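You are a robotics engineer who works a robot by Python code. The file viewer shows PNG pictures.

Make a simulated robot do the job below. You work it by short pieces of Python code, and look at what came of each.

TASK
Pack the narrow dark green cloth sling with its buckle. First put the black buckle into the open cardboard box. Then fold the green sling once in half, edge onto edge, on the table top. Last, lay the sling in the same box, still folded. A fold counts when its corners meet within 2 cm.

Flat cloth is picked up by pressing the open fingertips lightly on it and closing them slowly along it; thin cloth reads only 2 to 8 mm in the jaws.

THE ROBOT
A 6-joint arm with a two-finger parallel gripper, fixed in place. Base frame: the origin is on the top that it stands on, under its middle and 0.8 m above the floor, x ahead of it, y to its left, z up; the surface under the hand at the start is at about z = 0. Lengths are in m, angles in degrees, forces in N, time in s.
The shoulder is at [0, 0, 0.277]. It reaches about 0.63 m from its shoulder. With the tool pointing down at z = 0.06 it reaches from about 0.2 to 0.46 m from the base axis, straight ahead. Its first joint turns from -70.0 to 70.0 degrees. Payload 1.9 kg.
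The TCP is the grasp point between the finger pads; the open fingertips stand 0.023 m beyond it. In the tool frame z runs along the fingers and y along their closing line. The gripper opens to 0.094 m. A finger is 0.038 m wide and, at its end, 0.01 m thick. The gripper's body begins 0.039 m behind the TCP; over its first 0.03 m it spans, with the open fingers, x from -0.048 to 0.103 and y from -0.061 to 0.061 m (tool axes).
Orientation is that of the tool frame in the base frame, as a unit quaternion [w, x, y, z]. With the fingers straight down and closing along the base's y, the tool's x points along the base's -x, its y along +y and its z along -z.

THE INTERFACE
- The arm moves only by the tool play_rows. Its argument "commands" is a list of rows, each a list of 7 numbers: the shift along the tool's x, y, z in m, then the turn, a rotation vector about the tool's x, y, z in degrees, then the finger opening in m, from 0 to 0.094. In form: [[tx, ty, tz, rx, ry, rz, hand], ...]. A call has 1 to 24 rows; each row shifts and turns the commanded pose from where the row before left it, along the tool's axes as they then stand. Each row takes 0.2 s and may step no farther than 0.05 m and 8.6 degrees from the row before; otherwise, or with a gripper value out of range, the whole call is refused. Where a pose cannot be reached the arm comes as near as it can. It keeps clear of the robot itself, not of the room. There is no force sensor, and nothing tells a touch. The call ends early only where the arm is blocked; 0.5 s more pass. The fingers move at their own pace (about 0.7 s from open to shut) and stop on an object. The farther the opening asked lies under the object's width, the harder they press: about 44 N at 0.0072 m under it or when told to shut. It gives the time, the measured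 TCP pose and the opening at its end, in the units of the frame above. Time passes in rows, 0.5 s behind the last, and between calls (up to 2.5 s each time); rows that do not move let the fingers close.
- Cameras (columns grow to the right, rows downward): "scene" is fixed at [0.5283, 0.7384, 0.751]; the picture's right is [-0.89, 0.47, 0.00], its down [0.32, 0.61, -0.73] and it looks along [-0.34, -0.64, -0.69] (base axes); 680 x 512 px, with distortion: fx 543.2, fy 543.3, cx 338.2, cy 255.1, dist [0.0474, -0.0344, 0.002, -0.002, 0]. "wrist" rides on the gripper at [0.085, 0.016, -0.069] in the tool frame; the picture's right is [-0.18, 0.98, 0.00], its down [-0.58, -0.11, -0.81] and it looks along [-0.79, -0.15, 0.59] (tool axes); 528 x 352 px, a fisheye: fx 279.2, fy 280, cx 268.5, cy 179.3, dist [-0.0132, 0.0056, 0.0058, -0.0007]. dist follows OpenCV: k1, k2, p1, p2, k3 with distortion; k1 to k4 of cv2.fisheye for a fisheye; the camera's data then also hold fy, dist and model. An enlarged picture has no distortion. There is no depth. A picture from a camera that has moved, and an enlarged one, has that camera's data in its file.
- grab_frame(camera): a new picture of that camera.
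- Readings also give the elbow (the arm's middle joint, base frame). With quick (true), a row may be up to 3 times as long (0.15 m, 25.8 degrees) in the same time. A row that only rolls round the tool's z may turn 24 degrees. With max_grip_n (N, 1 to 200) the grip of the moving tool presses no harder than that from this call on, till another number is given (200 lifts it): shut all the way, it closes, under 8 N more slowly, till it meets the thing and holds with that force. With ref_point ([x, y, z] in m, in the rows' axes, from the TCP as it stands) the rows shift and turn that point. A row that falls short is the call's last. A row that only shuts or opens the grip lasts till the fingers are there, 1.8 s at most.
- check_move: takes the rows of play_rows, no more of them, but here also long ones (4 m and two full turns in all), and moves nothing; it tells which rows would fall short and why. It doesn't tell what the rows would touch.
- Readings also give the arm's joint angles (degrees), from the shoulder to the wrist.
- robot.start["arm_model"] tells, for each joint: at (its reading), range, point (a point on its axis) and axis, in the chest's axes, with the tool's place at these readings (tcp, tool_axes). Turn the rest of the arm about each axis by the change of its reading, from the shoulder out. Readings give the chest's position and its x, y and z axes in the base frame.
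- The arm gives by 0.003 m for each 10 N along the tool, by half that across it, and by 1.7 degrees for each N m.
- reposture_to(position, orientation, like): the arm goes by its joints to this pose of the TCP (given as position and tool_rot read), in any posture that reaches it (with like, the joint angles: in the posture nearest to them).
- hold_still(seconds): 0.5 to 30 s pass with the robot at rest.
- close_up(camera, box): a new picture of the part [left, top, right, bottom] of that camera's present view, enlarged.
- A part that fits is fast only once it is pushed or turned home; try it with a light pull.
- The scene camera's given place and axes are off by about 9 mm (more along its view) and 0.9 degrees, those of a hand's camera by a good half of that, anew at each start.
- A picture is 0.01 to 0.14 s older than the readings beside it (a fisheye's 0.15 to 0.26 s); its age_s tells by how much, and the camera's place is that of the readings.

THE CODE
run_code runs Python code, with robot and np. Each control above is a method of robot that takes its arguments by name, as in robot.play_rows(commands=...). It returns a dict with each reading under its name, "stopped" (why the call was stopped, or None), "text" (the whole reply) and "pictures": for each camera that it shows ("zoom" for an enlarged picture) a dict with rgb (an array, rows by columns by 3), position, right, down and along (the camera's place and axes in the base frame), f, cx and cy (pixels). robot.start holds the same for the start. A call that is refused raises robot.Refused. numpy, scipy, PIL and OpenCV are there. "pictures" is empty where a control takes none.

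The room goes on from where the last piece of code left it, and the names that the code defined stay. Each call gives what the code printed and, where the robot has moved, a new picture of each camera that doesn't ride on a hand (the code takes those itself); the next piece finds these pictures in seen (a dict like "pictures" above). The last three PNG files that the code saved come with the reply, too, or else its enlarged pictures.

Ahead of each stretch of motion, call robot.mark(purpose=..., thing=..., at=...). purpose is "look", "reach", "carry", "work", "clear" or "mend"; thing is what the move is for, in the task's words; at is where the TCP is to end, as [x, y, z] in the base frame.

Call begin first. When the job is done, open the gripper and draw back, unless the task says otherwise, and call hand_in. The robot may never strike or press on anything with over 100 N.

Request:
begin()

```text
The code runs in /workdir/runs/start0.
time: 0.0
position: [0.2265, 0.0035, 0.4138]
tool_rot: [0.001, 0.0, 1.0, 0.001]
width: 0.0941
joint angles: [-0.8, 0.7, 0.0, 83.0, -40.0, 118.6, -39.3]
elbow: [0.029, -0.0021, 0.5349]
chest position: [0.0011, 0.0004, 0.2781]
chest axes: [[1.0, 0.0002, 0.0], [-0.0002, 1.0, 0.0], [0.0, 0.0, 1.0]]
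at 0 s; pictures: scene
```

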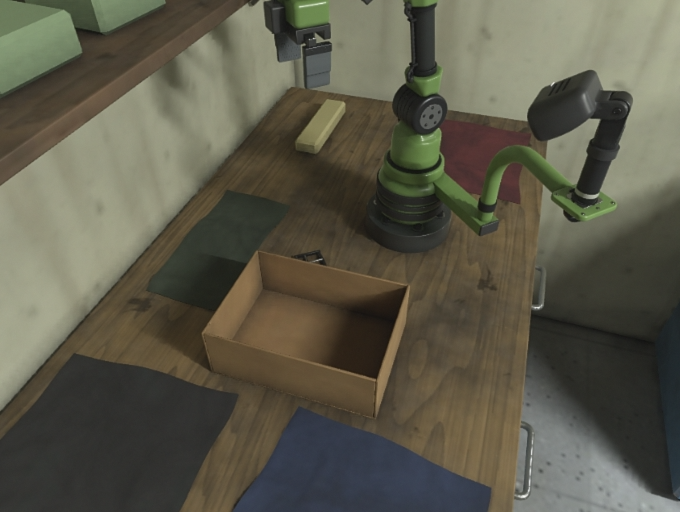

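```python
import numpy as np, cv2
from PIL import Image
print({k:v for k,v in robot.start.items() if k!='pictures'})
for k,p in robot.start['pictures'].items():
    print(k,{a:b for a,b in p.items() if a!='rgb'})
w=robot.grab_frame(camera='wrist')
print(w['text'])
pw=w['pictures']['wrist']
print({a:b for a,b in pw.items() if a!='rgb'})
Image.fromarray(pw['rgb']).resize((1056,704),Image.LANCZOS).save('w0.png')
z=robot.close_up(camera='scene',box=[130,160,430,430])
Image.fromarray(z['pictures']['zoom']['rgb']).save('z0.png')
print({a:b for a,b in z['pictures']['zoom'].items() if a!='rgb'})
z2=robot.close_up(camera='scene',box=[260,220,360,295])
Image.fromarray(z2['pictures']['zoom']['rgb']).save('z1.png')
```

```text
{'stopped': None, 'text': 'time: 0.0\nposition: [0.2265, 0.0035, 0.4138]\ntool_rot: [0.001, 0.0, 1.0, 0.001]\nwidth: 0.0941\njoint angles: [-0.8, 0.7, 0.0, 83.0, -40.0, 118.6, -39.3]\nelbow: [0.029, -0.0021, 0.5349]\nchest position: [0.0011, 0.0004, 0.2781]\nchest axes: [[1.0, 0.0002, 0.0], [-0.0002, 1.0, 0.0], [0.0, 0.0, 1.0]]', 'time': 0.0, 'position': [0.2265, 0.0035, 0.4138], 'tool_rot': [0.001, 0.0, 1.0, 0.001], 'width': 0.0941, 'joint angles': [-0.8, 0.7, 0.0, 83.0, -40.0, 118.6, -39.3], 'elbow': [0.029, -0.0021, 0.5349], 'chest position': [0.0011, 0.0004, 0.2781], 'chest axes': [[1.0, 0.0002, 0.0], [-0.0002, 1.0, 0.0], [0.0, 0.0, 1.0]], 'arm_model': {'at': [-0.76, 0.68, 0.0, 83.02, -40.03, 118.59, -39.3], 'range': [[-68.0, 68.0], [-84.0, 118.0], [0.0, 0.0], [2.0, 147.0], [-164.0, 164.0], [-164.0, 164.0], [-172.0, 172.0]], 'point': [[0.0, 0.0, -0.107], [0.0, 0.0, 0.0], [0.0009, 0.0, 0.0773], [0.0274, 0.0004, 0.2573], [0.0891, 0.0012, 0.2886], [0.2259, 0.003, 0.3037], [0.2259, 0.0031, 0.2437]], 'axis': [[0.0, 0.0, -1.0], [-0.0133, 0.9999, 0.0], [0.0, 0.0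, 0.0], [-0.0133, 0.9999, 0.0], [0.9939, 0.0132, 0.1099], [0.5495, 0.6704, -0.4986], [0.0012, 0.0014, -1.0]], 'slides': [False, False, False, False, False, False, False], 'tcp': [0.2261, 0.0032, 0.1367], 'tool_axes': [[-1.0, 0.0007, -0.0012], [0.0007, 1.0, 0.0014], [0.0012, 0.0014, -1.0]]}}
scene {'position': array([0.5283, 0.7384, 0.751 ]), 'right': array([-0.8851,  0.4654,  0.    ]), 'down': array([ 0.3196,  0.6079, -0.7269]), 'along': array([-0.3383, -0.6434, -0.6868]), 'f': 543.2, 'cx': 338.2, 'cy': 255.1, 'fy': 543.3, 'dist': array([ 0.0474, -0.0344,  0.002 , -0.002 ,  0.    ]), 'model': 'radial', 'age_s': 0.06}
wrist {'position': array([0.1403, 0.0182, 0.4823]), 'right': array([0.1834, 0.983 , 0.0011]), 'down': array([ 0.5811, -0.1093,  0.8065]), 'along': array([ 0.7929, -0.1472, -0.5913]), 'f': 279.2, 'cx': 268.5, 'cy': 179.3, 'fy': 280.0, 'dist': array([-0.0132,  0.0056,  0.0058, -0.0007]), 'model': 'fisheye', 'age_s': 0.229}
taken
{'position': array([0.1403, 0.0182, 0.4823]), 'right': array([0.1834, 0.983 , 0.0011]), 'down': array([ 0.5811, -0.1093,  0.8065]), 'along': array([ 0.7929, -0.1472, -0.5913]), 'f': 279.2, 'cx': 268.5, 'cy': 179.3, 'fy': 280.0, 'dist': array([-0.0132,  0.0056,  0.0058, -0.0007]), 'model': 'fisheye', 'age_s': 0.229}
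{'position': array([0.5283, 0.7384, 0.751 ]), 'right': array([-0.8851,  0.4654,  0.    ]), 'down': array([ 0.3196,  0.6079, -0.7269]), 'along': array([-0.3383, -0.6434, -0.6868]), 'f': 1037.6, 'cx': 449.4, 'cy': 181.4, 'age_s': 0.06}
at 0 s; pictures: w0.png, z0.png, z1.png
```

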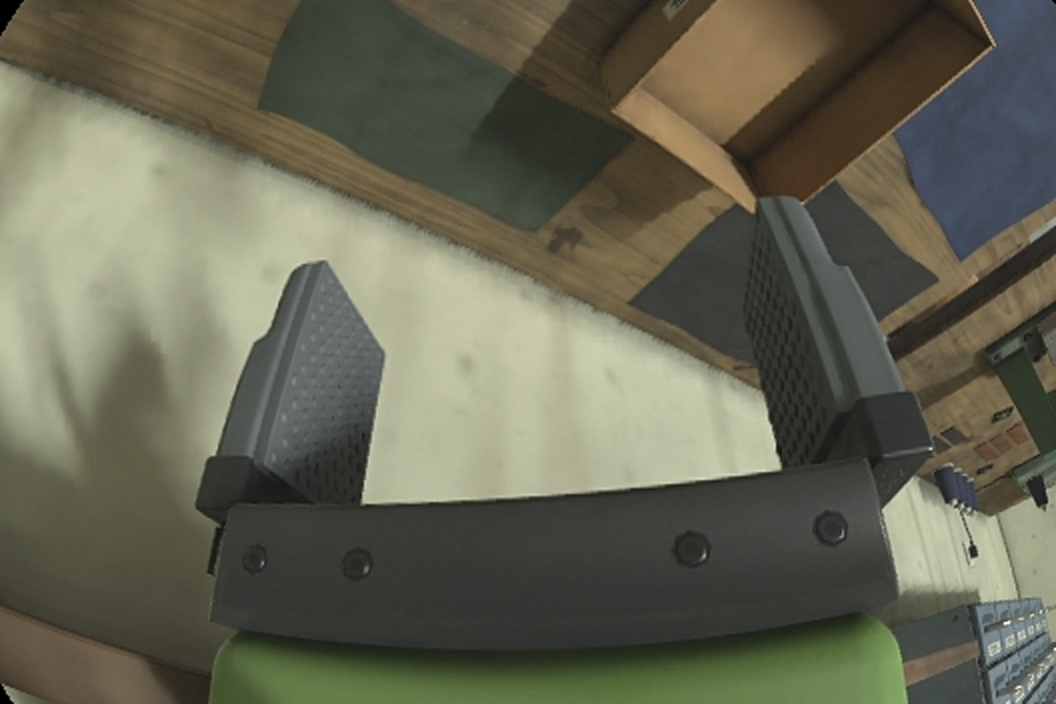

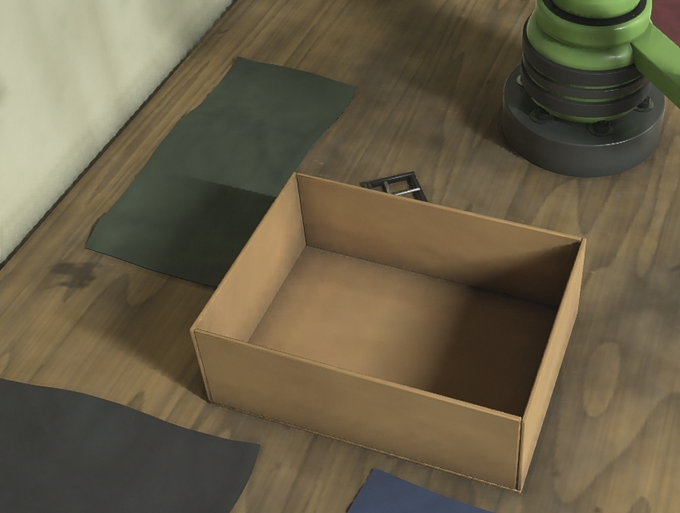

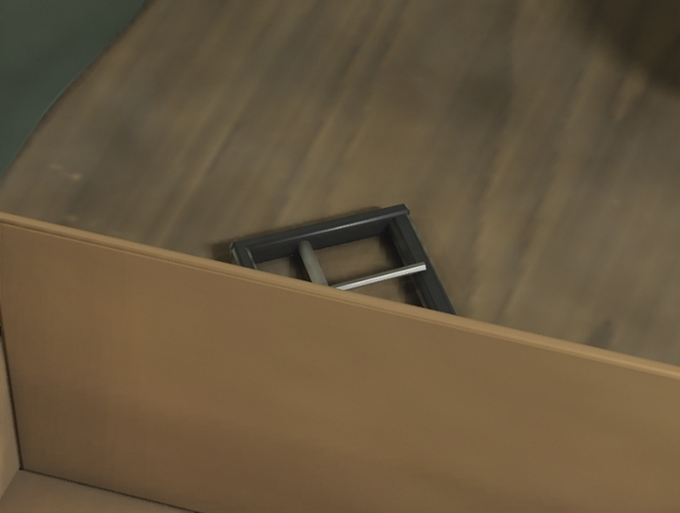

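```python
from scipy.spatial.transform import Rotation as Rot
def ray(p,u,v):
    f=p['f'];fy=p.get('fy',f)
    K=np.array([[f,0,p['cx']],[0,fy,p['cy']],[0,0,1.]])
    pt=np.array([[[u,v]]],float)
    m=p.get('model')
    if m=='fisheye':
        xd=(u-p['cx'])/f; yd=(v-p['cy'])/fy; rd=np.hypot(xd,yd); th=rd; k=p['dist']
        for _ in range(30):
            th=rd/(1+k[0]*th**2+k[1]*th**4+k[2]*th**6+k[3]*th**8)
        s=np.sin(th)/max(rd,1e-9)
        d=xd*s*p['right']+yd*s*p['down']+np.cos(th)*p['along']
        return d/np.linalg.norm(d)
    if m=='radial':
        x,y=cv2.undistortPoints(pt,K,np.array(p['dist']))[0,0]
    else:
        x,y=(u-p['cx'])/f,(v-p['cy'])/fy
    d=x*p['right']+y*p['down']+p['along']
    return d/np.linalg.norm(d)
def hit(p,u,v,z=0):
    d=ray(p,u,v);t=(z-p['position'][2])/d[2]
    return p['position']+t*d
def proj(p,X):
    X=np.atleast_2d(X)-p['position']
    c=np.stack([X@p['right'],X@p['down'],X@p['along']],1)
    f=p['f'];fy=p.get('fy',f);m=p.get('model')
    if m=='fisheye':
        r=np.hypot(c[:,0],c[:,1]);th=np.arctan2(r,c[:,2]);k=p['dist']
        td=th*(1+k[0]*th**2+k[1]*th**4+k[2]*th**6+k[3]*th**8)
        x=c[:,0]/r*td;y=c[:,1]/r*td
    else:
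        x=c[:,0]/c[:,2];y=c[:,1]/c[:,2]
        if m=='radial':
            k=p['dist'];r2=x*x+y*y;g=1+k[0]*r2+k[1]*r2**2+k[4]*r2**3
            x,y=x*g+2*k[2]*x*y+k[3]*(r2+2*x*x),y*g+k[2]*(r2+2*y*y)+2*k[3]*x*y
    return np.stack([x*f+p['cx'],y*fy+p['cy']],1)
def tri(obs):
    A=np.zeros((3,3));b=np.zeros(3)
    for p,u,v in obs:
        d=ray(p,u,v);M=np.eye(3)-np.outer(d,d);A+=M;b+=M@p['position']
    X=np.linalg.solve(A,b)
    e=[np.linalg.norm(np.cross(X-p['position'],ray(p,u,v))) for p,u,v in obs]
    return X,np.round(e,4)
np.set_printoptions(precision=4,suppress=True)
Z=z['pictures']['zoom'];Z2=z2['pictures']['zoom'];S0=robot.start['pictures']['scene']
for n,(u,v) in dict(cA=(237,57),cB=(359,88),cD=(85,248),cC_edge=(215,287),b1=(209,403),b2=(521,492),bin=(306,245)).items(): print(n,hit(Z,u,v))
for zz in (0.09,0.1,0.11,0.12):
  print(zz,[hit(Z,u,v,zz)[:2] for u,v in [(191,329),(523,417),(586,238),(296,173)]])
for n,(u,v) in dict(k1=(231,244),k2=(405,205),k3=(455,313)).items(): print(n,hit(Z2,u,v,0.008))
for n,(u,v) in dict(A=(258,107),D=(541,232),C=(636,136)).items(): print('w',n,hit(pw,u/2,v/2))
print(tri([(Z,237,57),(pw,258/2-.25,107/2-.25)]),tri([(Z,85,248),(pw,541/2-.25,232/2-.25)]))
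print(tri([(Z,191,329),(pw,757/2-.25,203/2-.25)]),tri([(Z,296,173),(pw,612/2-.25,108/2-.25)]),tri([(Z,523,417),(pw,994/2-.25,45/2-.25)]))
def ortho(p,x0,x1,y0,y1,z=0,res=0.001):
    xs=np.arange(x1,x0,-res);ys=np.arange(y1,y0,-res)
    X,Y=np.meshgrid(xs,ys,indexing='ij')
    uv=proj(p,np.stack([X.ravel(),Y.ravel(),np.full(X.size,z)],1)).astype(np.float32)
    im=cv2.remap(p['rgb'],uv[:,0].reshape(X.shape),uv[:,1].reshape(X.shape),cv2.INTER_CUBIC)
    return im
def grid(im,x0,x1,y0,y1,res,step=0.05):
    im=im.copy()
    for x in np.arange(np.ceil(x0/step)*step,x1,step):
        r=int(round((x1-x)/res));cv2.line(im,(0,r),(12,r),(255,255,0),1);cv2.putText(im,'%.2f'%x,(14,r+4),0,0.4,(255,255,0),1)
        for y in np.arange(np.ceil(y0/step)*step,y1,step):
            c=int(round((y1-y)/res));cv2.drawMarker(im,(c,r),(255,255,0),0,5,1)
    for y in np.arange(np.ceil(y0/step)*step,y1,step):
        c=int(round((y1-y)/res));cv2.putText(im,'%.2f'%y,(c-14,12),0,0.4,(255,255,0),1)
    return im
B=(-0.1,0.6,-0.35,0.55)
Image.fromarray(grid(ortho(S0,*B),*B,0.001)).save('o1.png')
Image.fromarray(grid(ortho(pw,*B),*B,0.001)).save('o2.png')
```

```text
cA [ 0.2835 -0.278   0.    ]
cB [ 0.1779 -0.1544  0.    ]
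cD [ 0.5212 -0.0478  0.    ]
cC_edge [0.4238 0.0606 0.    ]
b1 [0.4703 0.1842 0.    ]
b2 [0.2761 0.3819 0.    ]
bin [0.3266 0.0499 0.    ]
0.09 [array([0.4677, 0.1756]), array([0.2734, 0.3719]), array([0.1303, 0.2389]), array([0.3244, 0.0422])]
0.1 [array([0.4686, 0.1841]), array([0.2772, 0.3774]), array([0.1363, 0.2464]), array([0.3275, 0.0528])]
0.11 [array([0.4696, 0.1926]), array([0.2811, 0.383 ]), array([0.1424, 0.254 ]), array([0.3306, 0.0633])]
0.12 [array([0.4705, 0.2011]), array([0.285 , 0.3885]), array([0.1484, 0.2616]), array([0.3337, 0.0738])]
k1 [0.2407 0.0029 0.008 ]
k2 [0.1882 0.0115 0.008 ]
k3 [0.1958 0.059  0.008 ]
w A [ 0.316  -0.2992  0.    ]
w D [ 0.5503 -0.0531  0.    ]
w C [0.4398 0.0626 0.    ]
(array([ 0.296 , -0.2717,  0.02  ]), array([0.0153, 0.0153])) (array([ 0.5271, -0.0451,  0.0137]), array([0.0099, 0.0099]))
(array([0.4693, 0.1663, 0.0825]), array([0.0033, 0.0033])) (array([0.3361, 0.0436, 0.1027]), array([0.0125, 0.0125])) (array([0.286 , 0.3747, 0.1019]), array([0.0088, 0.0088]))
at 0 s; pictures: o1.png, o2.png
```

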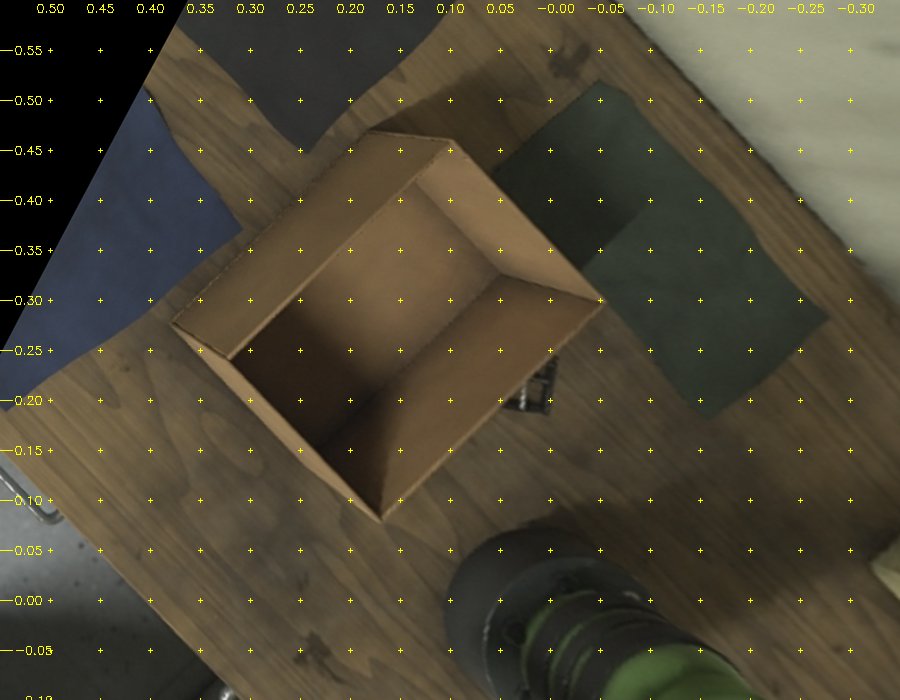

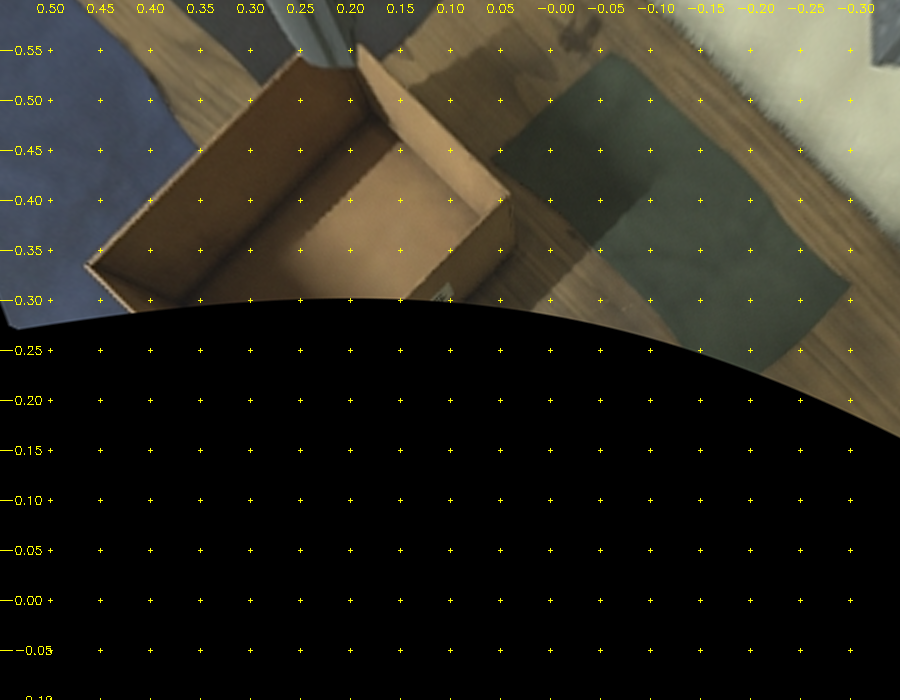

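```python
def zoom(cam,box,name=None,marks=None):
    p=robot.close_up(camera=cam,box=list(box))['pictures']['zoom']
    if name:
        im=p['rgb'].copy()
        if marks is not None:
            for u,v in proj(p,np.array(marks)): cv2.drawMarker(im,(int(round(u)),int(round(v))),(255,0,0),0,9,1)
        Image.fromarray(im).save(name)
    return p
T=np.array(robot.start['position'])
m=[T+[dx,dy,-0.023] for dx in(-.019,.019) for dy in (-.047,.047,.057,-.057)]+[T]+[T+[dx,dy,0.039] for dx in(-.103,.048) for dy in (-.061,.061)]
G0=zoom('scene',(240,0,380,105),'g0.png',m)
m=[[0,0,zz] for zz in (0,0.05,0.1,0.15,0.2,0.277)]+[[0.085*np.cos(a),0.085*np.sin(a),0] for a in np.arange(0,6.28,0.3)]
B0=zoom('scene',(300,60,560,260),'g1.png',m)
H0=zoom('scene',(0,0,340,256),'g2.png')
```

```text
at 0 s; pictures: g0.png, g1.png, g2.png
```

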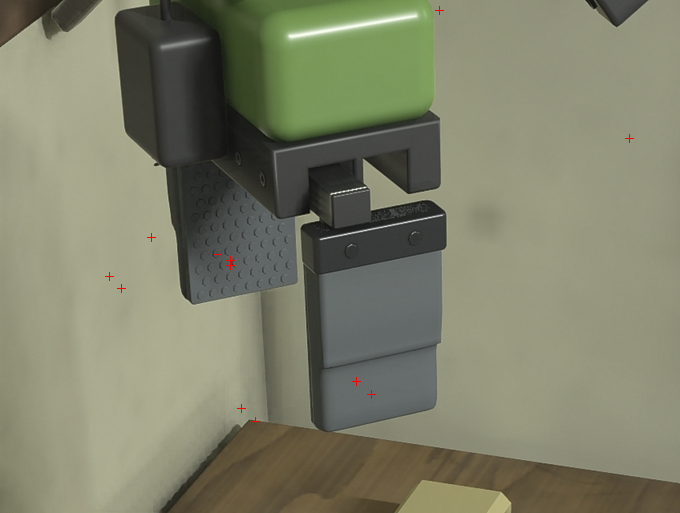

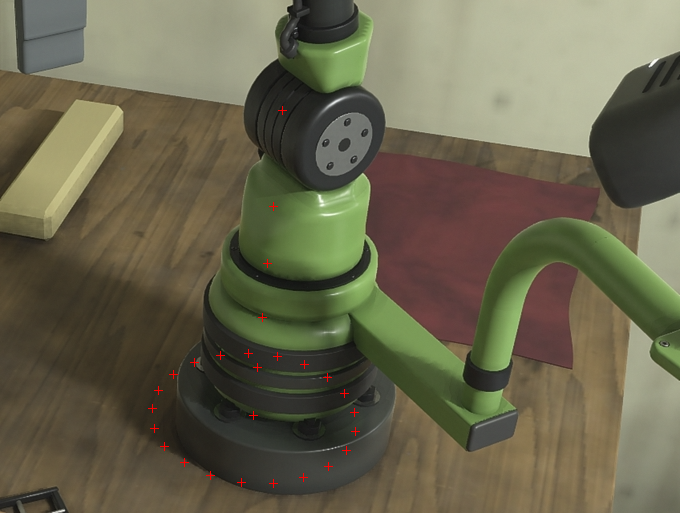

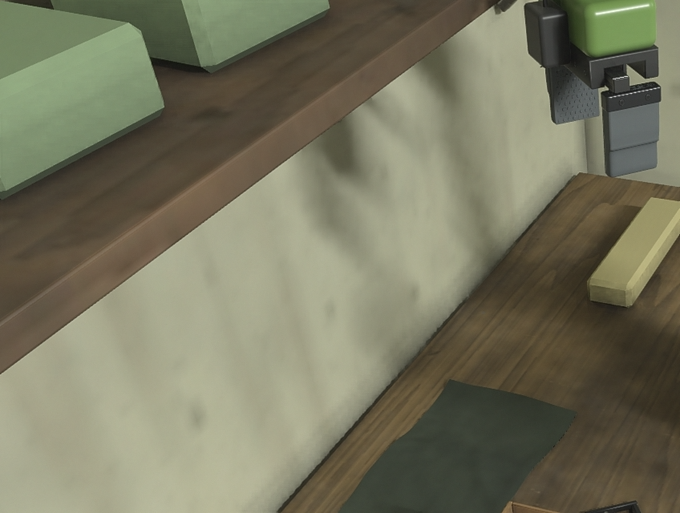

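```python
B1=zoom('scene',(350,175,470,265),'g1.png')
SL=zoom('scene',(120,175,320,335),'g2.png')
wz=zoom('wrist',(110,0,350,150),'g3.png')
print({a:b for a,b in wz.items() if a!='rgb'})
tiles=[zoom('scene',(x,y,x+170,y+128)) for x in (60,200,340) for y in (90,190,290)]
```

```text
{'position': array([0.1403, 0.0182, 0.4823]), 'right': array([0.1834, 0.983 , 0.0011]), 'down': array([ 0.5811, -0.1093,  0.8065]), 'along': array([ 0.7929, -0.1472, -0.5913]), 'f': 469.6, 'cx': 361.4, 'cy': 492.5, 'age_s': 0.229}
at 0 s; pictures: g1.png, g2.png, g3.png
```

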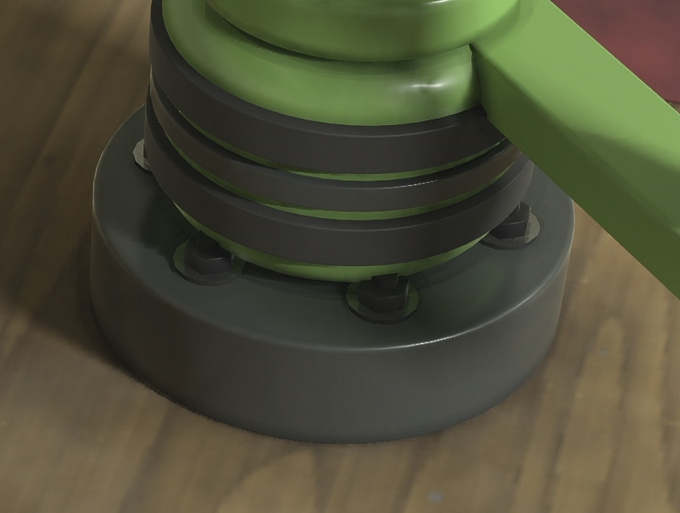

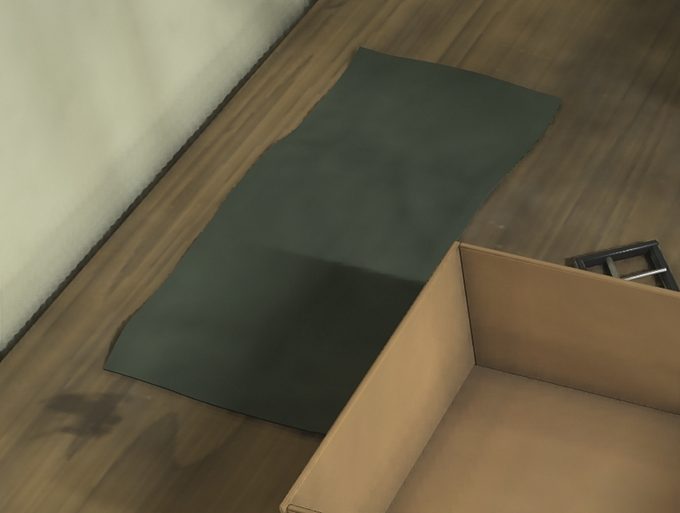

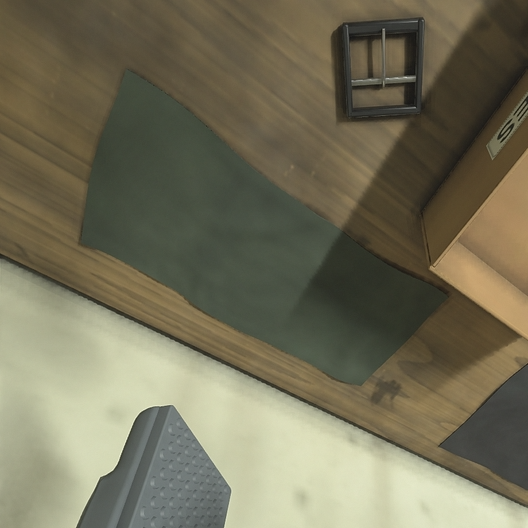

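```python
from scipy.optimize import least_squares
def corr_s(p,x):
    q=dict(p);R=Rot.from_rotvec(x[3:6]).as_matrix()
    q['position']=p['position']+x[:3]
    for k in('right','down','along'):q[k]=R@p[k]
    return q
def corr_w(p,x):
    q=dict(p);C=np.stack([p['right'],p['down'],p['along']],1)
    C2=C@Rot.from_rotvec(x[3:6]).as_matrix()
    q['position']=p['position']+C@x[:3]
    q['right'],q['down'],q['along']=C2.T
    return q
def q2R(q): return Rot.from_quat([q[1],q[2],q[3],q[0]]).as_matrix()
R0=q2R(robot.start['tool_rot'])
wz2=zoom('wrist',(230,10,350,130),'g3.png')
wf1=zoom('wrist',(100,115,220,235),'g1.png',[T+R0@[dx,-.047,.023] for dx in(-.019,.019)])
wf2=zoom('wrist',(340,80,460,200),'g2.png',[T+R0@[dx,.047,.023] for dx in(-.019,.019)])
```

```text
at 0 s; pictures: g3.png, g1.png, g2.png
```

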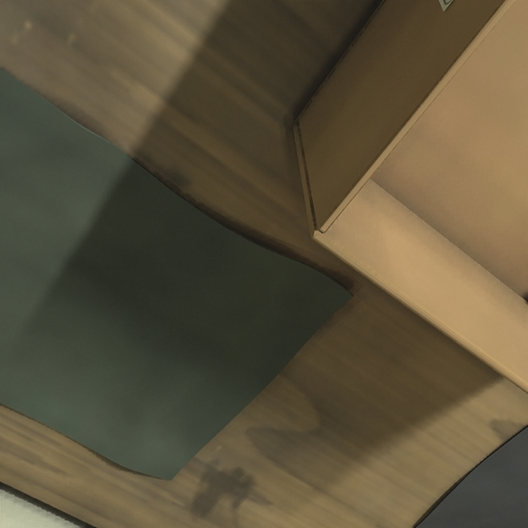

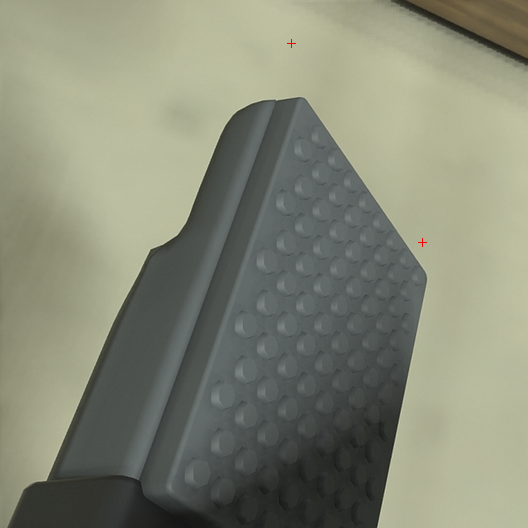

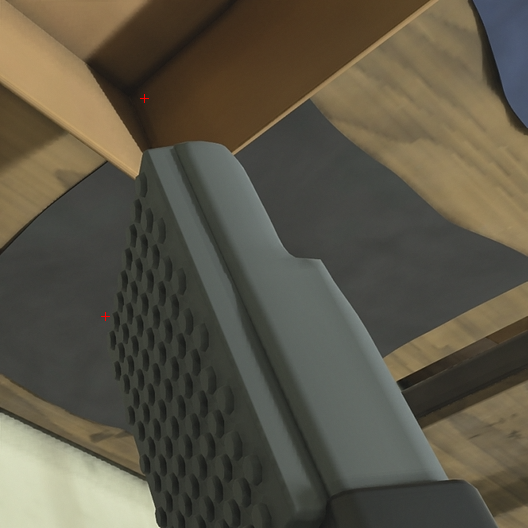

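```python
known=[('w',wf1,(304,96),T+R0@[.019,-.047,.023],.0007),('w',wf1,(428,276),T+R0@[-.019,-.047,.023],.0007),
('w',wf2,(143,148),T+R0@[.019,.047,.023],.0007),('w',wf2,(110,333),T+R0@[-.019,.047,.023],.0015),
('s',G0,(322,432),T+R0@[-.019,.057,.023],.001),('s',G0,(438,409),T+R0@[.019,.057,.023],.001),
('s',G0,(192,305),T+R0@[-.019,-.047,.023],.001),('s',G0,(298,285),T+R0@[.019,-.047,.023],.001)]
# shared: list of obs, z (None free)
shared={'A':([('s',SL,(360,47)),('w',wz,(80,243))],0.002),
'B':([('s',SL,(562,98)),('w',wz,(127,68))],0.002),
'D':([('s',SL,(103,369)),('w',wz2,(171,479))],0.002),
'stain':([('s',SL,(85,412)),('w',wz2,(224,487))],0.0),
'speck':([('s',SL,(498,226)),('w',wz,(288,172))],0.0),
'boxtop':([('s',SL,(458,241)),('w',wz2,(314,235))],None),
'boxtop2':([('s',Z,(523,417)),('w',pw,(994/2-.25,45/2-.25))],None),
'k1':([('s',Z2,(232,243)),('w',wz,(348,118))],None),
'k2':([('s',Z2,(405,205)),('w',wz,(345,23))],None),
}
circ=[(105,340),(140,381),(200,415),(270,437),(340,443),(410,436),(480,412),(530,377)]
def dist_ray(p,uv,X):
    d=ray(p,*uv);return np.cross(X-p['position'],d)
def fit():
    names=list(shared)
    X0=[tri([(p,*uv) for c,p,uv in shared[n][0]])[0] for n in names]
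    def res(x):
        xs,xw,Rb=x[:6],x[6:12],x[12];P=x[13:].reshape(-1,3)
        C=lambda c,p: corr_s(p,xs) if c=='s' else corr_w(p,xw)
        r=[xs[:3]/.007,xs[3:]/np.radians(.7),xw[:3]/.004,xw[3:]/np.radians(.4)]
        for c,p,uv,X,s in known: r.append(dist_ray(C(c,p),uv,X)/s)
        for n,X in zip(names,P):
            for c,p,uv in shared[n][0]: r.append(dist_ray(C(c,p),uv,X)/.0012)
            if shared[n][1] is not None: r.append([(X[2]-shared[n][1])/.001])
        b=corr_s(B1,xs)
        r.append([(np.linalg.norm(hit(b,u,v)[:2])-Rb)/.001 for u,v in circ])
        return np.concatenate(r)
    o=least_squares(res,np.r_[np.zeros(12),.085,np.ravel(X0)])
    print('cost',o.cost,'xs',o.x[:3],np.degrees(o.x[3:6]),'xw',o.x[6:9],np.degrees(o.x[9:12]),'R',o.x[12])
    for n,X in zip(names,o.x[13:].reshape(-1,3)):print(n,X)
    print(np.round(o.fun,1))
    return o.x[:6],o.x[6:12]
xs,xw=fit()
cs=lambda p:corr_s(p,xs)
cw=lambda p:corr_w(p,xw)
B=(0.1,0.6,-0.35,0.25)
Image.fromarray(grid(ortho(cs(S0),*B,res=.0007),*B,0.0007)).save('o1.png')
Image.fromarray(grid(ortho(cw(wz),*B,res=.0007),*B,0.0007)).save('o2.png')
```

```text
cost 14.69888975094337 xs [0.0072 0.0038 0.0018] [-0.4086  0.08    1.1032] xw [-0.0007 -0.0049 -0.0026] [ 0.0235 -0.0027  0.5777] R 0.08948765600429812
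A [ 0.3072 -0.2944  0.0024]
B [ 0.1985 -0.1729  0.002 ]
D [ 0.5426 -0.056   0.0016]
stain [ 0.5586 -0.0255 -0.    ]
speck [ 0.2882 -0.0725 -0.0001]
boxtop [0.3453 0.0392 0.1007]
boxtop2 [0.2903 0.3711 0.1037]
k1 [ 0.2587 -0.0118  0.0086]
k2 [ 0.2052 -0.0028  0.0088]
[ 1.   0.5  0.3 -0.6  0.1  1.6 -0.2 -1.2 -0.6  0.1 -0.   1.4 -0.1 -0.3
  0.1 -0.2  0.6 -0.7  0.7 -0.9  0.2  0.3  1.2  0.8 -0.9  0.3  0.2 -0.1
  0.1 -0.1  0.4  0.  -0.3  0.8 -0.4  0.2 -0.1  0.4 -0.6 -0.2 -0.6  0.3
  0.4 -0.3 -0.2  0.3  0.3  0.3 -0.1  0.   0.3 -0.2  0.2 -0.1  0.4 -0.2
 -0.4 -1.2 -0.7  0.6  0.7  1.3  0.5 -0.   1.1  0.5 -0.9 -0.9 -1.1 -0.1
 -0.1  0.4  0.3 -0.4 -0.3 -0.5 -0.2  0.   0.1 -0.1 -0.  -0.1 -0.1  0.3
  0.3 -0.4 -0.3 -0.5 -0.1 -0.2 -0.2  0.3  0.2  0.3  0.  -0.2  0.8  0.1
  0.2 -0.4 -0.6 -0.5  0.4]
at 0 s; pictures: o1.png, o2.png
```

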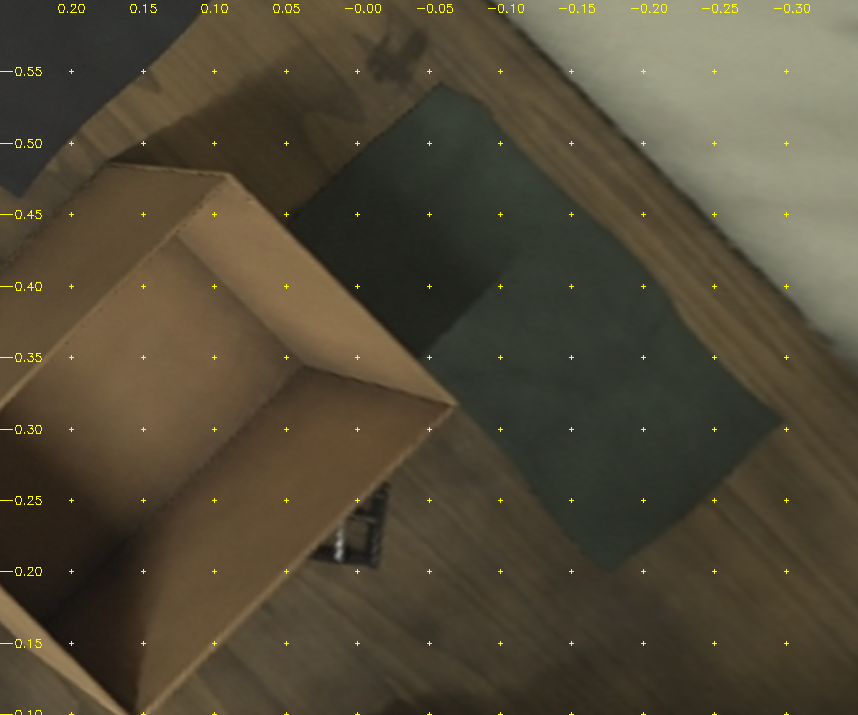

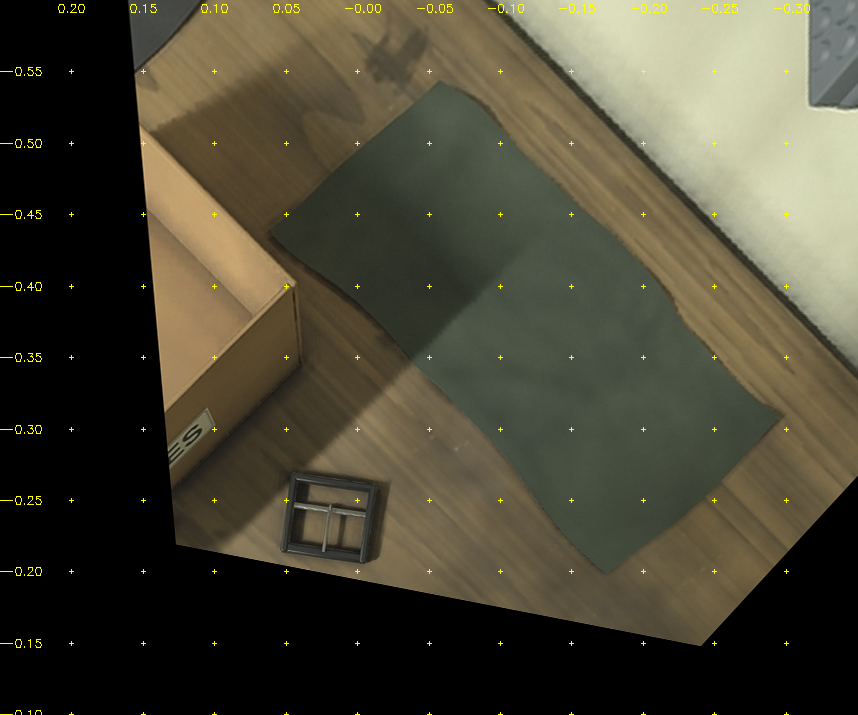

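```python
Zc=cs(Z);wzc=cw(wz)
bk=np.array([hit(wzc,u,v,0.009) for u,v in [(345,23),(425,19),(421,115),(348,118)]]);print(bk,bk.mean(0))
print([np.linalg.norm(bk[i]-bk[i-1]) for i in range(4)],[np.degrees(np.arctan2(*(bk[i]-bk[i-1])[[1,0]])) for i in range(4)])
box=np.array([hit(Zc,u,v,0.102) for u,v in [(191,329),(523,417),(586,238),(296,173)]]);print(box,box.mean(0))
print([np.linalg.norm(box[i]-box[i-1]) for i in range(4)],[np.degrees(np.arctan2(*(box[i]-box[i-1])[[1,0]])) for i in range(4)])
print('floor in',hit(Zc,306,245,0.003))
print('C',hit(cw(wz2),353,293,0.002))
H=cs(H0)
w1,w2=hit(H,280,510),hit(H,577,175);print('wall',w1,w2)
wd=(w1-w2)/np.linalg.norm(w1-w2);wn=np.array([wd[1],-wd[0],0]);print(wd,wn,wn@w1)
# shelf edge in the (wn,z) plane
for uv in [(0,375),(250,190),(500,8),(0,320),(400,30)]:
    d=ray(H,*uv);print('s',H['position']@wn,H['position'][2],d[2]/(d@wn))
P=cw(pw)
for uv in [(0,605),(200,672),(0,685),(40,700)]:
    d=ray(P,uv[0]/2,uv[1]/2);print('w',P['position']@wn,P['position'][2],d[2]/(d@wn))
ws=zoom('wrist',(0,230,120,350),'g1.png')
```

```text
[[ 0.2048 -0.0026  0.009 ]
 [ 0.2137  0.054   0.009 ]
 [ 0.2686  0.0462  0.009 ]
 [ 0.2592 -0.0122  0.009 ]] [0.2366 0.0214 0.009 ]
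[np.float64(0.0551999112429136), np.float64(0.05724060231087589), np.float64(0.05540829539641884), np.float64(0.05915908899268261)] [np.float64(170.0071288257946), np.float64(81.05416992746432), np.float64(-8.005379065432775), np.float64(-99.14934898067696)]
[[0.4854 0.1789 0.102 ]
 [0.2896 0.3702 0.102 ]
 [0.1499 0.2351 0.102 ]
 [0.3457 0.0428 0.102 ]] [0.3176 0.2068 0.102 ]
[np.float64(0.1950395600724282), np.float64(0.2738075256852694), np.float64(0.1943003370480513), np.float64(0.2743635408165637)] [np.float64(44.22876998539886), np.float64(135.66262830080268), np.float64(-135.9403975661778), np.float64(-44.49487129158462)]
floor in [0.3452 0.0409 0.003 ]
C [0.4364 0.0621 0.002 ]
wall [ 0.5288 -0.1614  0.    ] [-0.0284 -0.7093  0.    ]
[0.713  0.7011 0.    ] [ 0.7011 -0.713   0.    ] 0.48584796912104766
s -0.15375304415108085 0.7528255302855312 -0.6961682381494638
s -0.15375304415108085 0.7528255302855312 -0.698435644714314
s -0.15375304415108085 0.7528255302855312 -0.707331917874378
s -0.15375304415108085 0.7528255302855312 -0.644417793592244
s -0.15375304415108085 0.7528255302855312 -0.6310527230699478
w 0.08171040304983913 0.47986215581822217 -0.0053229839457645456
w 0.08171040304983913 0.47986215581822217 -0.0021829820295777617
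w 0.08171040304983913 0.47986215581822217 0.11836425405613744
w 0.08171040304983913 0.47986215581822217 0.11896621567228875
at 0 s; pictures: g1.png
```

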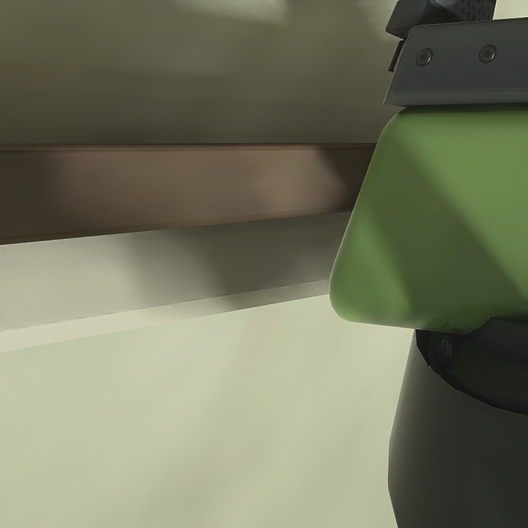

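```python
AM=robot.start['arm_model'];CH=np.array([0.0004,0.0003,0.2773])
def fk(q):
    R=np.eye(3);t=np.zeros(3);pts=[]
    for i in range(7):
        p=np.array(AM['point'][i]);a=np.array(AM['axis'][i]);pts.append(R@p+t+CH)
        if np.linalg.norm(a)>0:
            Ri=Rot.from_rotvec(a/np.linalg.norm(a)*np.radians(q[i]-AM['at'][i])).as_matrix()
            t=R@(p-Ri@p)+t;R=R@Ri
    return R@np.array(AM['tcp'])+t+CH,R@Rot.from_matrix(np.array(AM['tool_axes']).T).as_matrix(),np.array(pts)
def ik(p,R,q0):
    idx=[0,1,3,4,5,6];rg=np.array(AM['range'])[idx]
    def f(x):
        q=np.zeros(7);q[idx]=x;pp,RR,_=fk(q)
        return np.r_[pp-p,0.2*Rot.from_matrix(RR@R.T).as_rotvec()]
    o=least_squares(f,np.clip(np.array(q0,float)[idx],rg[:,0]+.01,rg[:,1]-.01),bounds=(rg[:,0],rg[:,1]))
    q=np.zeros(7);q[idx]=o.x;return q,np.linalg.norm(o.fun)
RD=np.diag([-1.,1,-1])
def ori(yaw,pitch=0,roll=0):
    # yaw: heading of the hand's front; pitch>0: fingers point to the front; roll>0: fingers point to the hand's left
    return Rot.from_euler('ZYX',[yaw,-pitch,roll],degrees=True).as_matrix()@RD
cmd={'p':T.copy(),'R':R0.copy(),'w':0.094}
last=dict(robot.start)
def mkrows(poses):
    p,R=cmd['p'],cmd['R'];rows=[]
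    for pp,RR,ww in poses:
        rows.append([*(R.T@(pp-p)),*np.degrees(Rot.from_matrix(R.T@RR).as_rotvec()),float(np.clip(ww,0,.094))]);p,R=pp,RR
    return [[float(a) for a in r] for r in rows]
def ease(n,a=0.3):
    t=np.linspace(0,1,201);v=np.clip(np.minimum(t,1-t)/a,0,1);v=np.sin(v*np.pi/2);s=np.cumsum(v);s/=s[-1]
    return np.interp(np.arange(1,n+1)/n,t,s)
def slerp(Ra,Rb,s): return Ra@Rot.from_rotvec(s*Rot.from_matrix(Ra.T@Rb).as_rotvec()).as_matrix()
def line(p,R=None,w=None,n=6,frm=None):
    p0,Ra,w0=frm or (cmd['p'],cmd['R'],cmd['w']);R=Ra if R is None else R;w=w0 if w is None else w
    return [(p0+s*(np.array(p)-p0),slerp(Ra,R,s),w0+s*(w-w0)) for s in ease(n)]
def play(poses,**kw):
    global last
    rows=mkrows(poses)
    last=robot.play_rows(commands=rows,**kw)
    cmd['p'],cmd['R'],cmd['w']=np.array(poses[-1][0],float),poses[-1][1],poses[-1][2]
    e=np.degrees(Rot.from_matrix(q2R(last['tool_rot'])@cmd['R'].T).as_rotvec())
    print('t',last['time'],'pos',last['position'],'err',np.array(last['position'])-cmd['p'],'rot err',np.round(e,2),'w',last['width'],'q',last['joint angles'],'stopped',last['stopped'])
    return last
def chk(poses):
    rows=mkrows(poses);a=np.array(rows)
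    print('n',len(rows),'max step',np.linalg.norm(a[:,:3],axis=1).max().round(4),np.linalg.norm(a[:,3:6],axis=1).max().round(2))
    print(robot.check_move(commands=rows[:24])['text'])
ps=line([0.2366,0.0214,0.105],ori(-9),0.08,n=9)
chk(ps)
print(robot.check_move(commands=mkrows([(np.array([0.2366,0.0214,0.024]),ori(-9),0.08)]))['text'])
robot.mark(purpose='reach',thing='black buckle',at=[0.2366,0.0214,0.025])
r=play(ps)
print(r['text'],list(r['pictures']))
W1=robot.grab_frame(camera='wrist')['pictures']['wrist']
Image.fromarray(W1['rgb']).resize((1056,704),Image.LANCZOS).save('w0.png')
u,v=proj(cw(W1),[0.2366,0.0214,0.009])[0];print(u,v)
W1z=zoom('wrist',(u-75,max(v-75,0),u+75,max(v-75,0)+150))
im=W1z['rgb'].copy()
for a,b in proj(cw(W1z),bk):cv2.drawMarker(im,(int(a),int(b)),(255,0,0),0,9,1)
Image.fromarray(im).save('g1.png')
```

```text
n 9 max step 0.044 1.28
every row is in reach
every row is in reach
t 2.6 pos [0.2352, 0.0198, 0.1057] err [-0.0014 -0.0016  0.0007] rot err [0.01 0.11 0.05] w 0.08 q [-4.8, 37.5, 0.0, 132.0, -2.8, 12.2, 10.4] stopped None
time: 2.6
position: [0.2352, 0.0198, 0.1057]
tool_rot: [-0.001, 0.078, 0.997, 0.0]
width: 0.08
joint angles: [-4.8, 37.5, 0.0, 132.0, -2.8, 12.2, 10.4]
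elbow: [0.1741, 0.0171, 0.4657]
joints allow a turn about the tool's z of: [160.0, -180.0]
chest position: [0.0011, 0.0004, 0.2781]
chest axes: [[1.0, 0.0, 0.0], [0.0, 1.0, 0.0], [0.0, 0.0, 1.0]] []
271.3236790123337 61.87954859346294
at 3 s; pictures: scene, w0.png, g1.png
```

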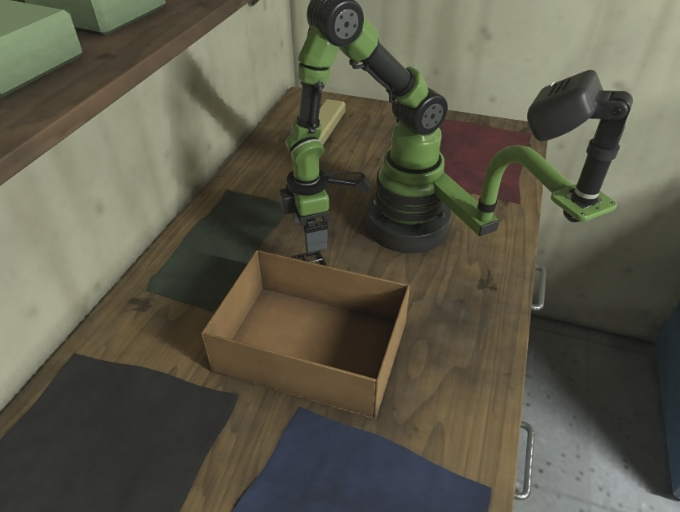

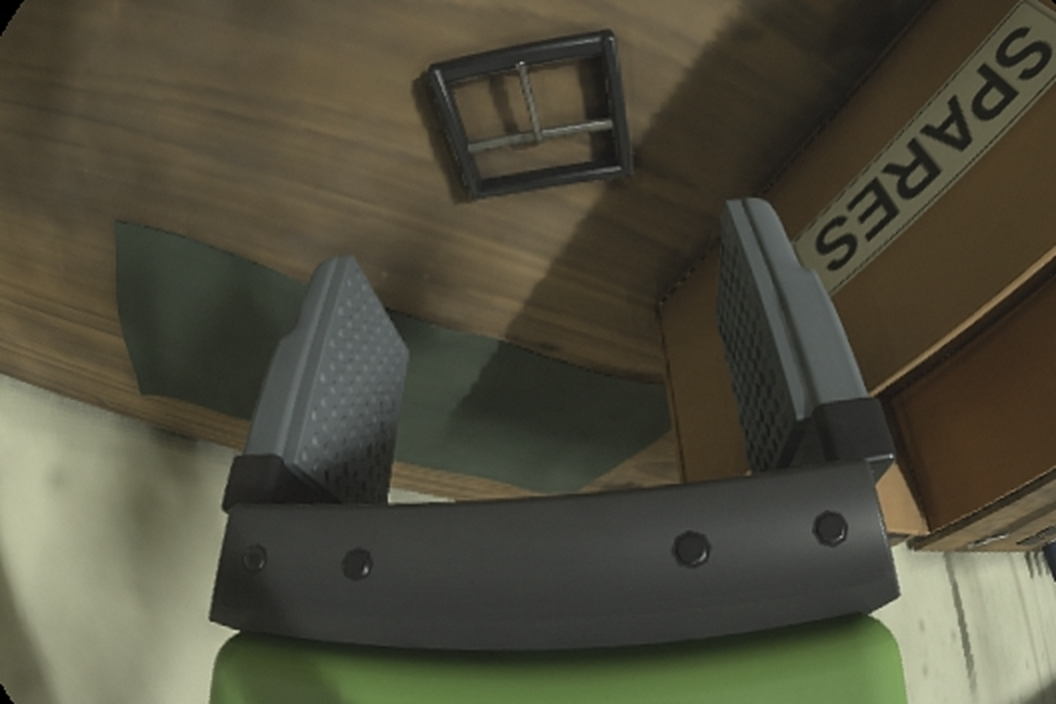

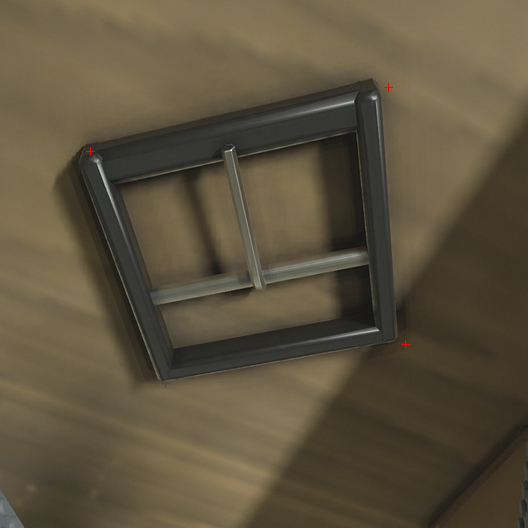

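```python
for zz in (0.009,0.012):
    b2=np.array([hit(cw(W1z),u,v,zz) for u,v in [(82,152),(380,86),(396,340),(163,380)]]);print(b2,b2.mean(0))
print(tri([(cw(W1z),163,380),(cw(wz),348,118),(cs(Z2),232,243)]))
q=last['joint angles']
for zz in np.linspace(0.105,0.025,9):
    q,e=ik(np.array([0.2366,0.0214,zz]),ori(-9),q);print(round(zz,3),np.round(q,1),round(e,5))
S1=seen['scene']
G1=zoom('scene',(250,130,410,280),'g0.png')
W1a=zoom('wrist',(45,95,165,215),'g1.png')
A1=zoom('scene',(230,0,470,180),'g2.png')
```

```text
[[ 0.2043 -0.0041  0.009 ]
 [ 0.213   0.0525  0.009 ]
 [ 0.2667  0.0444  0.009 ]
 [ 0.258  -0.0122  0.009 ]] [0.2355 0.0201 0.009 ]
[[ 0.2033 -0.0031  0.012 ]
 [ 0.2118  0.0525  0.012 ]
 [ 0.2645  0.0445  0.012 ]
 [ 0.256  -0.011   0.012 ]] [0.2339 0.0207 0.012 ]
(array([ 0.2586, -0.0121,  0.0084]), array([0.0004, 0.0008, 0.0007]))
0.105 [ -5.1  37.6   0.  131.9  -3.   12.1  11.1] 0.0
0.095 [ -5.1  40.    0.  131.8  -2.4   9.4  11.8] 0.0
0.085 [ -5.1  42.5   0.  131.6  -1.7   6.9  12.4] 0.0
0.075 [ -5.1  45.    0.  131.2  -1.1   4.4  13. ] 0.0
0.065 [ -5.1  47.5   0.  130.7  -0.5   2.1  13.6] 0.0
0.055 [ -5.1  50.    0.  130.1   0.2  -0.   13.9] 0.0
0.045 [ -5.1  52.4   0.  129.3   0.5  -2.   14.6] 0.0
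0.035 [ -5.1  54.9   0.  128.5   1.   -3.9  15.1] 0.0
0.025 [ -5.1  57.4   0.  127.5   1.4  -5.6  15.5] 0.0
at 3 s; pictures: g0.png, g1.png, g2.png
```

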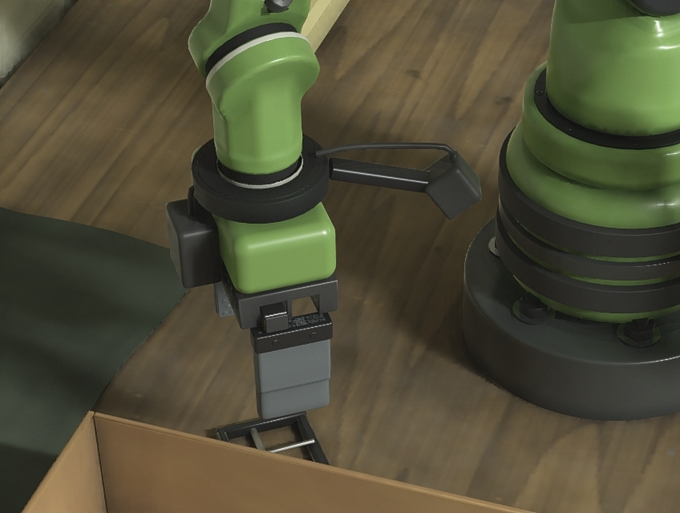

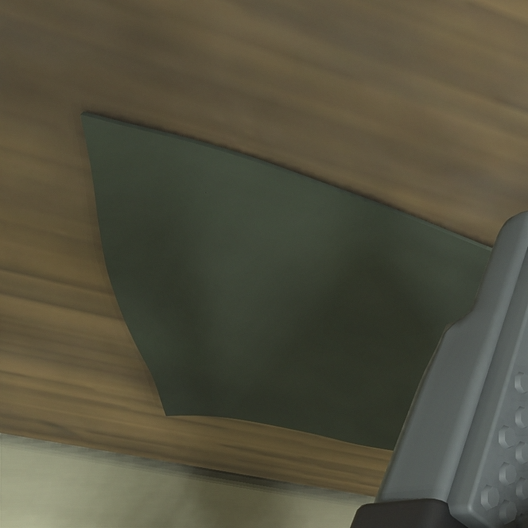

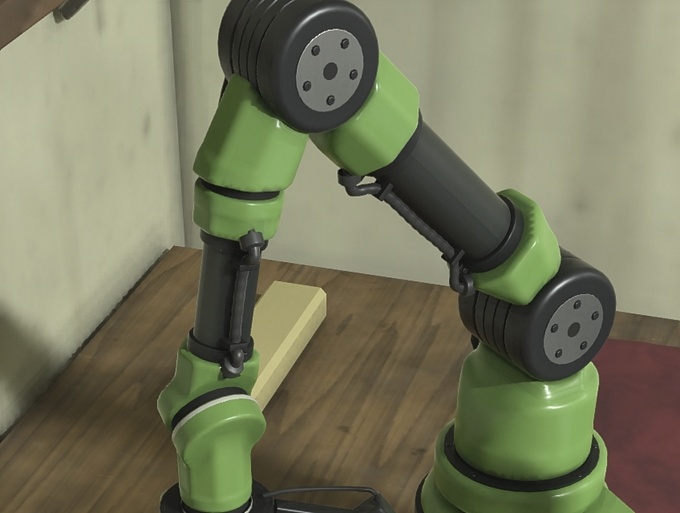

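```python
from scipy.interpolate import BSpline
def curve(ctrl,R=None,w=None,n=10,rs=(0,1),ws=(0,1),frm=None,a=0.3):
    p0,Ra,w0=frm or (cmd['p'],cmd['R'],cmd['w']);R=Ra if R is None else R;w=w0 if w is None else w
    c=np.array([p0]+[np.array(x,float) for x in ctrl]);k=min(2,len(c)-1)
    kn=np.r_[np.zeros(k),np.linspace(0,1,len(c)-k+1),np.ones(k)]
    P=BSpline(kn,c,k)(np.linspace(0,1,400));L=np.r_[0,np.cumsum(np.linalg.norm(np.diff(P,axis=0),axis=1))];L/=L[-1]
    def sm(s,ab):
        t=np.clip((s-ab[0])/(ab[1]-ab[0]),0,1);return 0.5*t+0.5*t*t*(3-2*t)
    return [(np.array([np.interp(s,L,P[:,i]) for i in range(3)]),slerp(Ra,R,sm(s,rs)),w0+sm(s,ws)*(w-w0)) for s in ease(n,a)]
ps=line([0.2366,0.0214,0.0255],n=5)
ps+= [(ps[-1][0],ps[-1][1],0.08)]+[(ps[-1][0],ps[-1][1],0.0)]
r=play(ps,max_grip_n=20)
Wg=robot.grab_frame(camera='wrist')['pictures']['wrist']
Image.fromarray(Wg['rgb']).resize((1056,704),Image.LANCZOS).save('w0.png')
bc=box.mean(0);bc[2]=0
bl=np.array([np.cos(np.radians(-44.4)),np.sin(np.radians(-44.4)),0]);bs=np.array([-bl[1],bl[0],0])
tb=bc+0.071*bl-0.006*bs
print(tb)
if 0.05<r['width']<0.064:
    robot.mark(purpose='carry',thing='black buckle',at=[*tb[:2],0.029])
    ps=curve([[0.2366,0.0214,0.185],[*tb[:2],0.185],[*tb[:2],0.135]],ori(-44.4),n=12,rs=(0.25,0.9))
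    for p_ in ps:print(p_[0])
    chk(ps)
    r=play(ps)
    W2=robot.grab_frame(camera='wrist')['pictures']['wrist']
    Image.fromarray(W2['rgb']).resize((1056,704),Image.LANCZOS).save('w1.png')
```

```text
t 8.3 pos [0.2355, 0.0209, 0.0243] err [-0.0011 -0.0005 -0.0012] rot err [ 0.01  0.11 -0.06] w 0.0 q [-5.1, 57.5, 0.0, 127.7, 0.9, -6.0, 16.1] stopped None
[0.3642 0.1528 0.    ]
at 8 s; pictures: scene, w0.png
```

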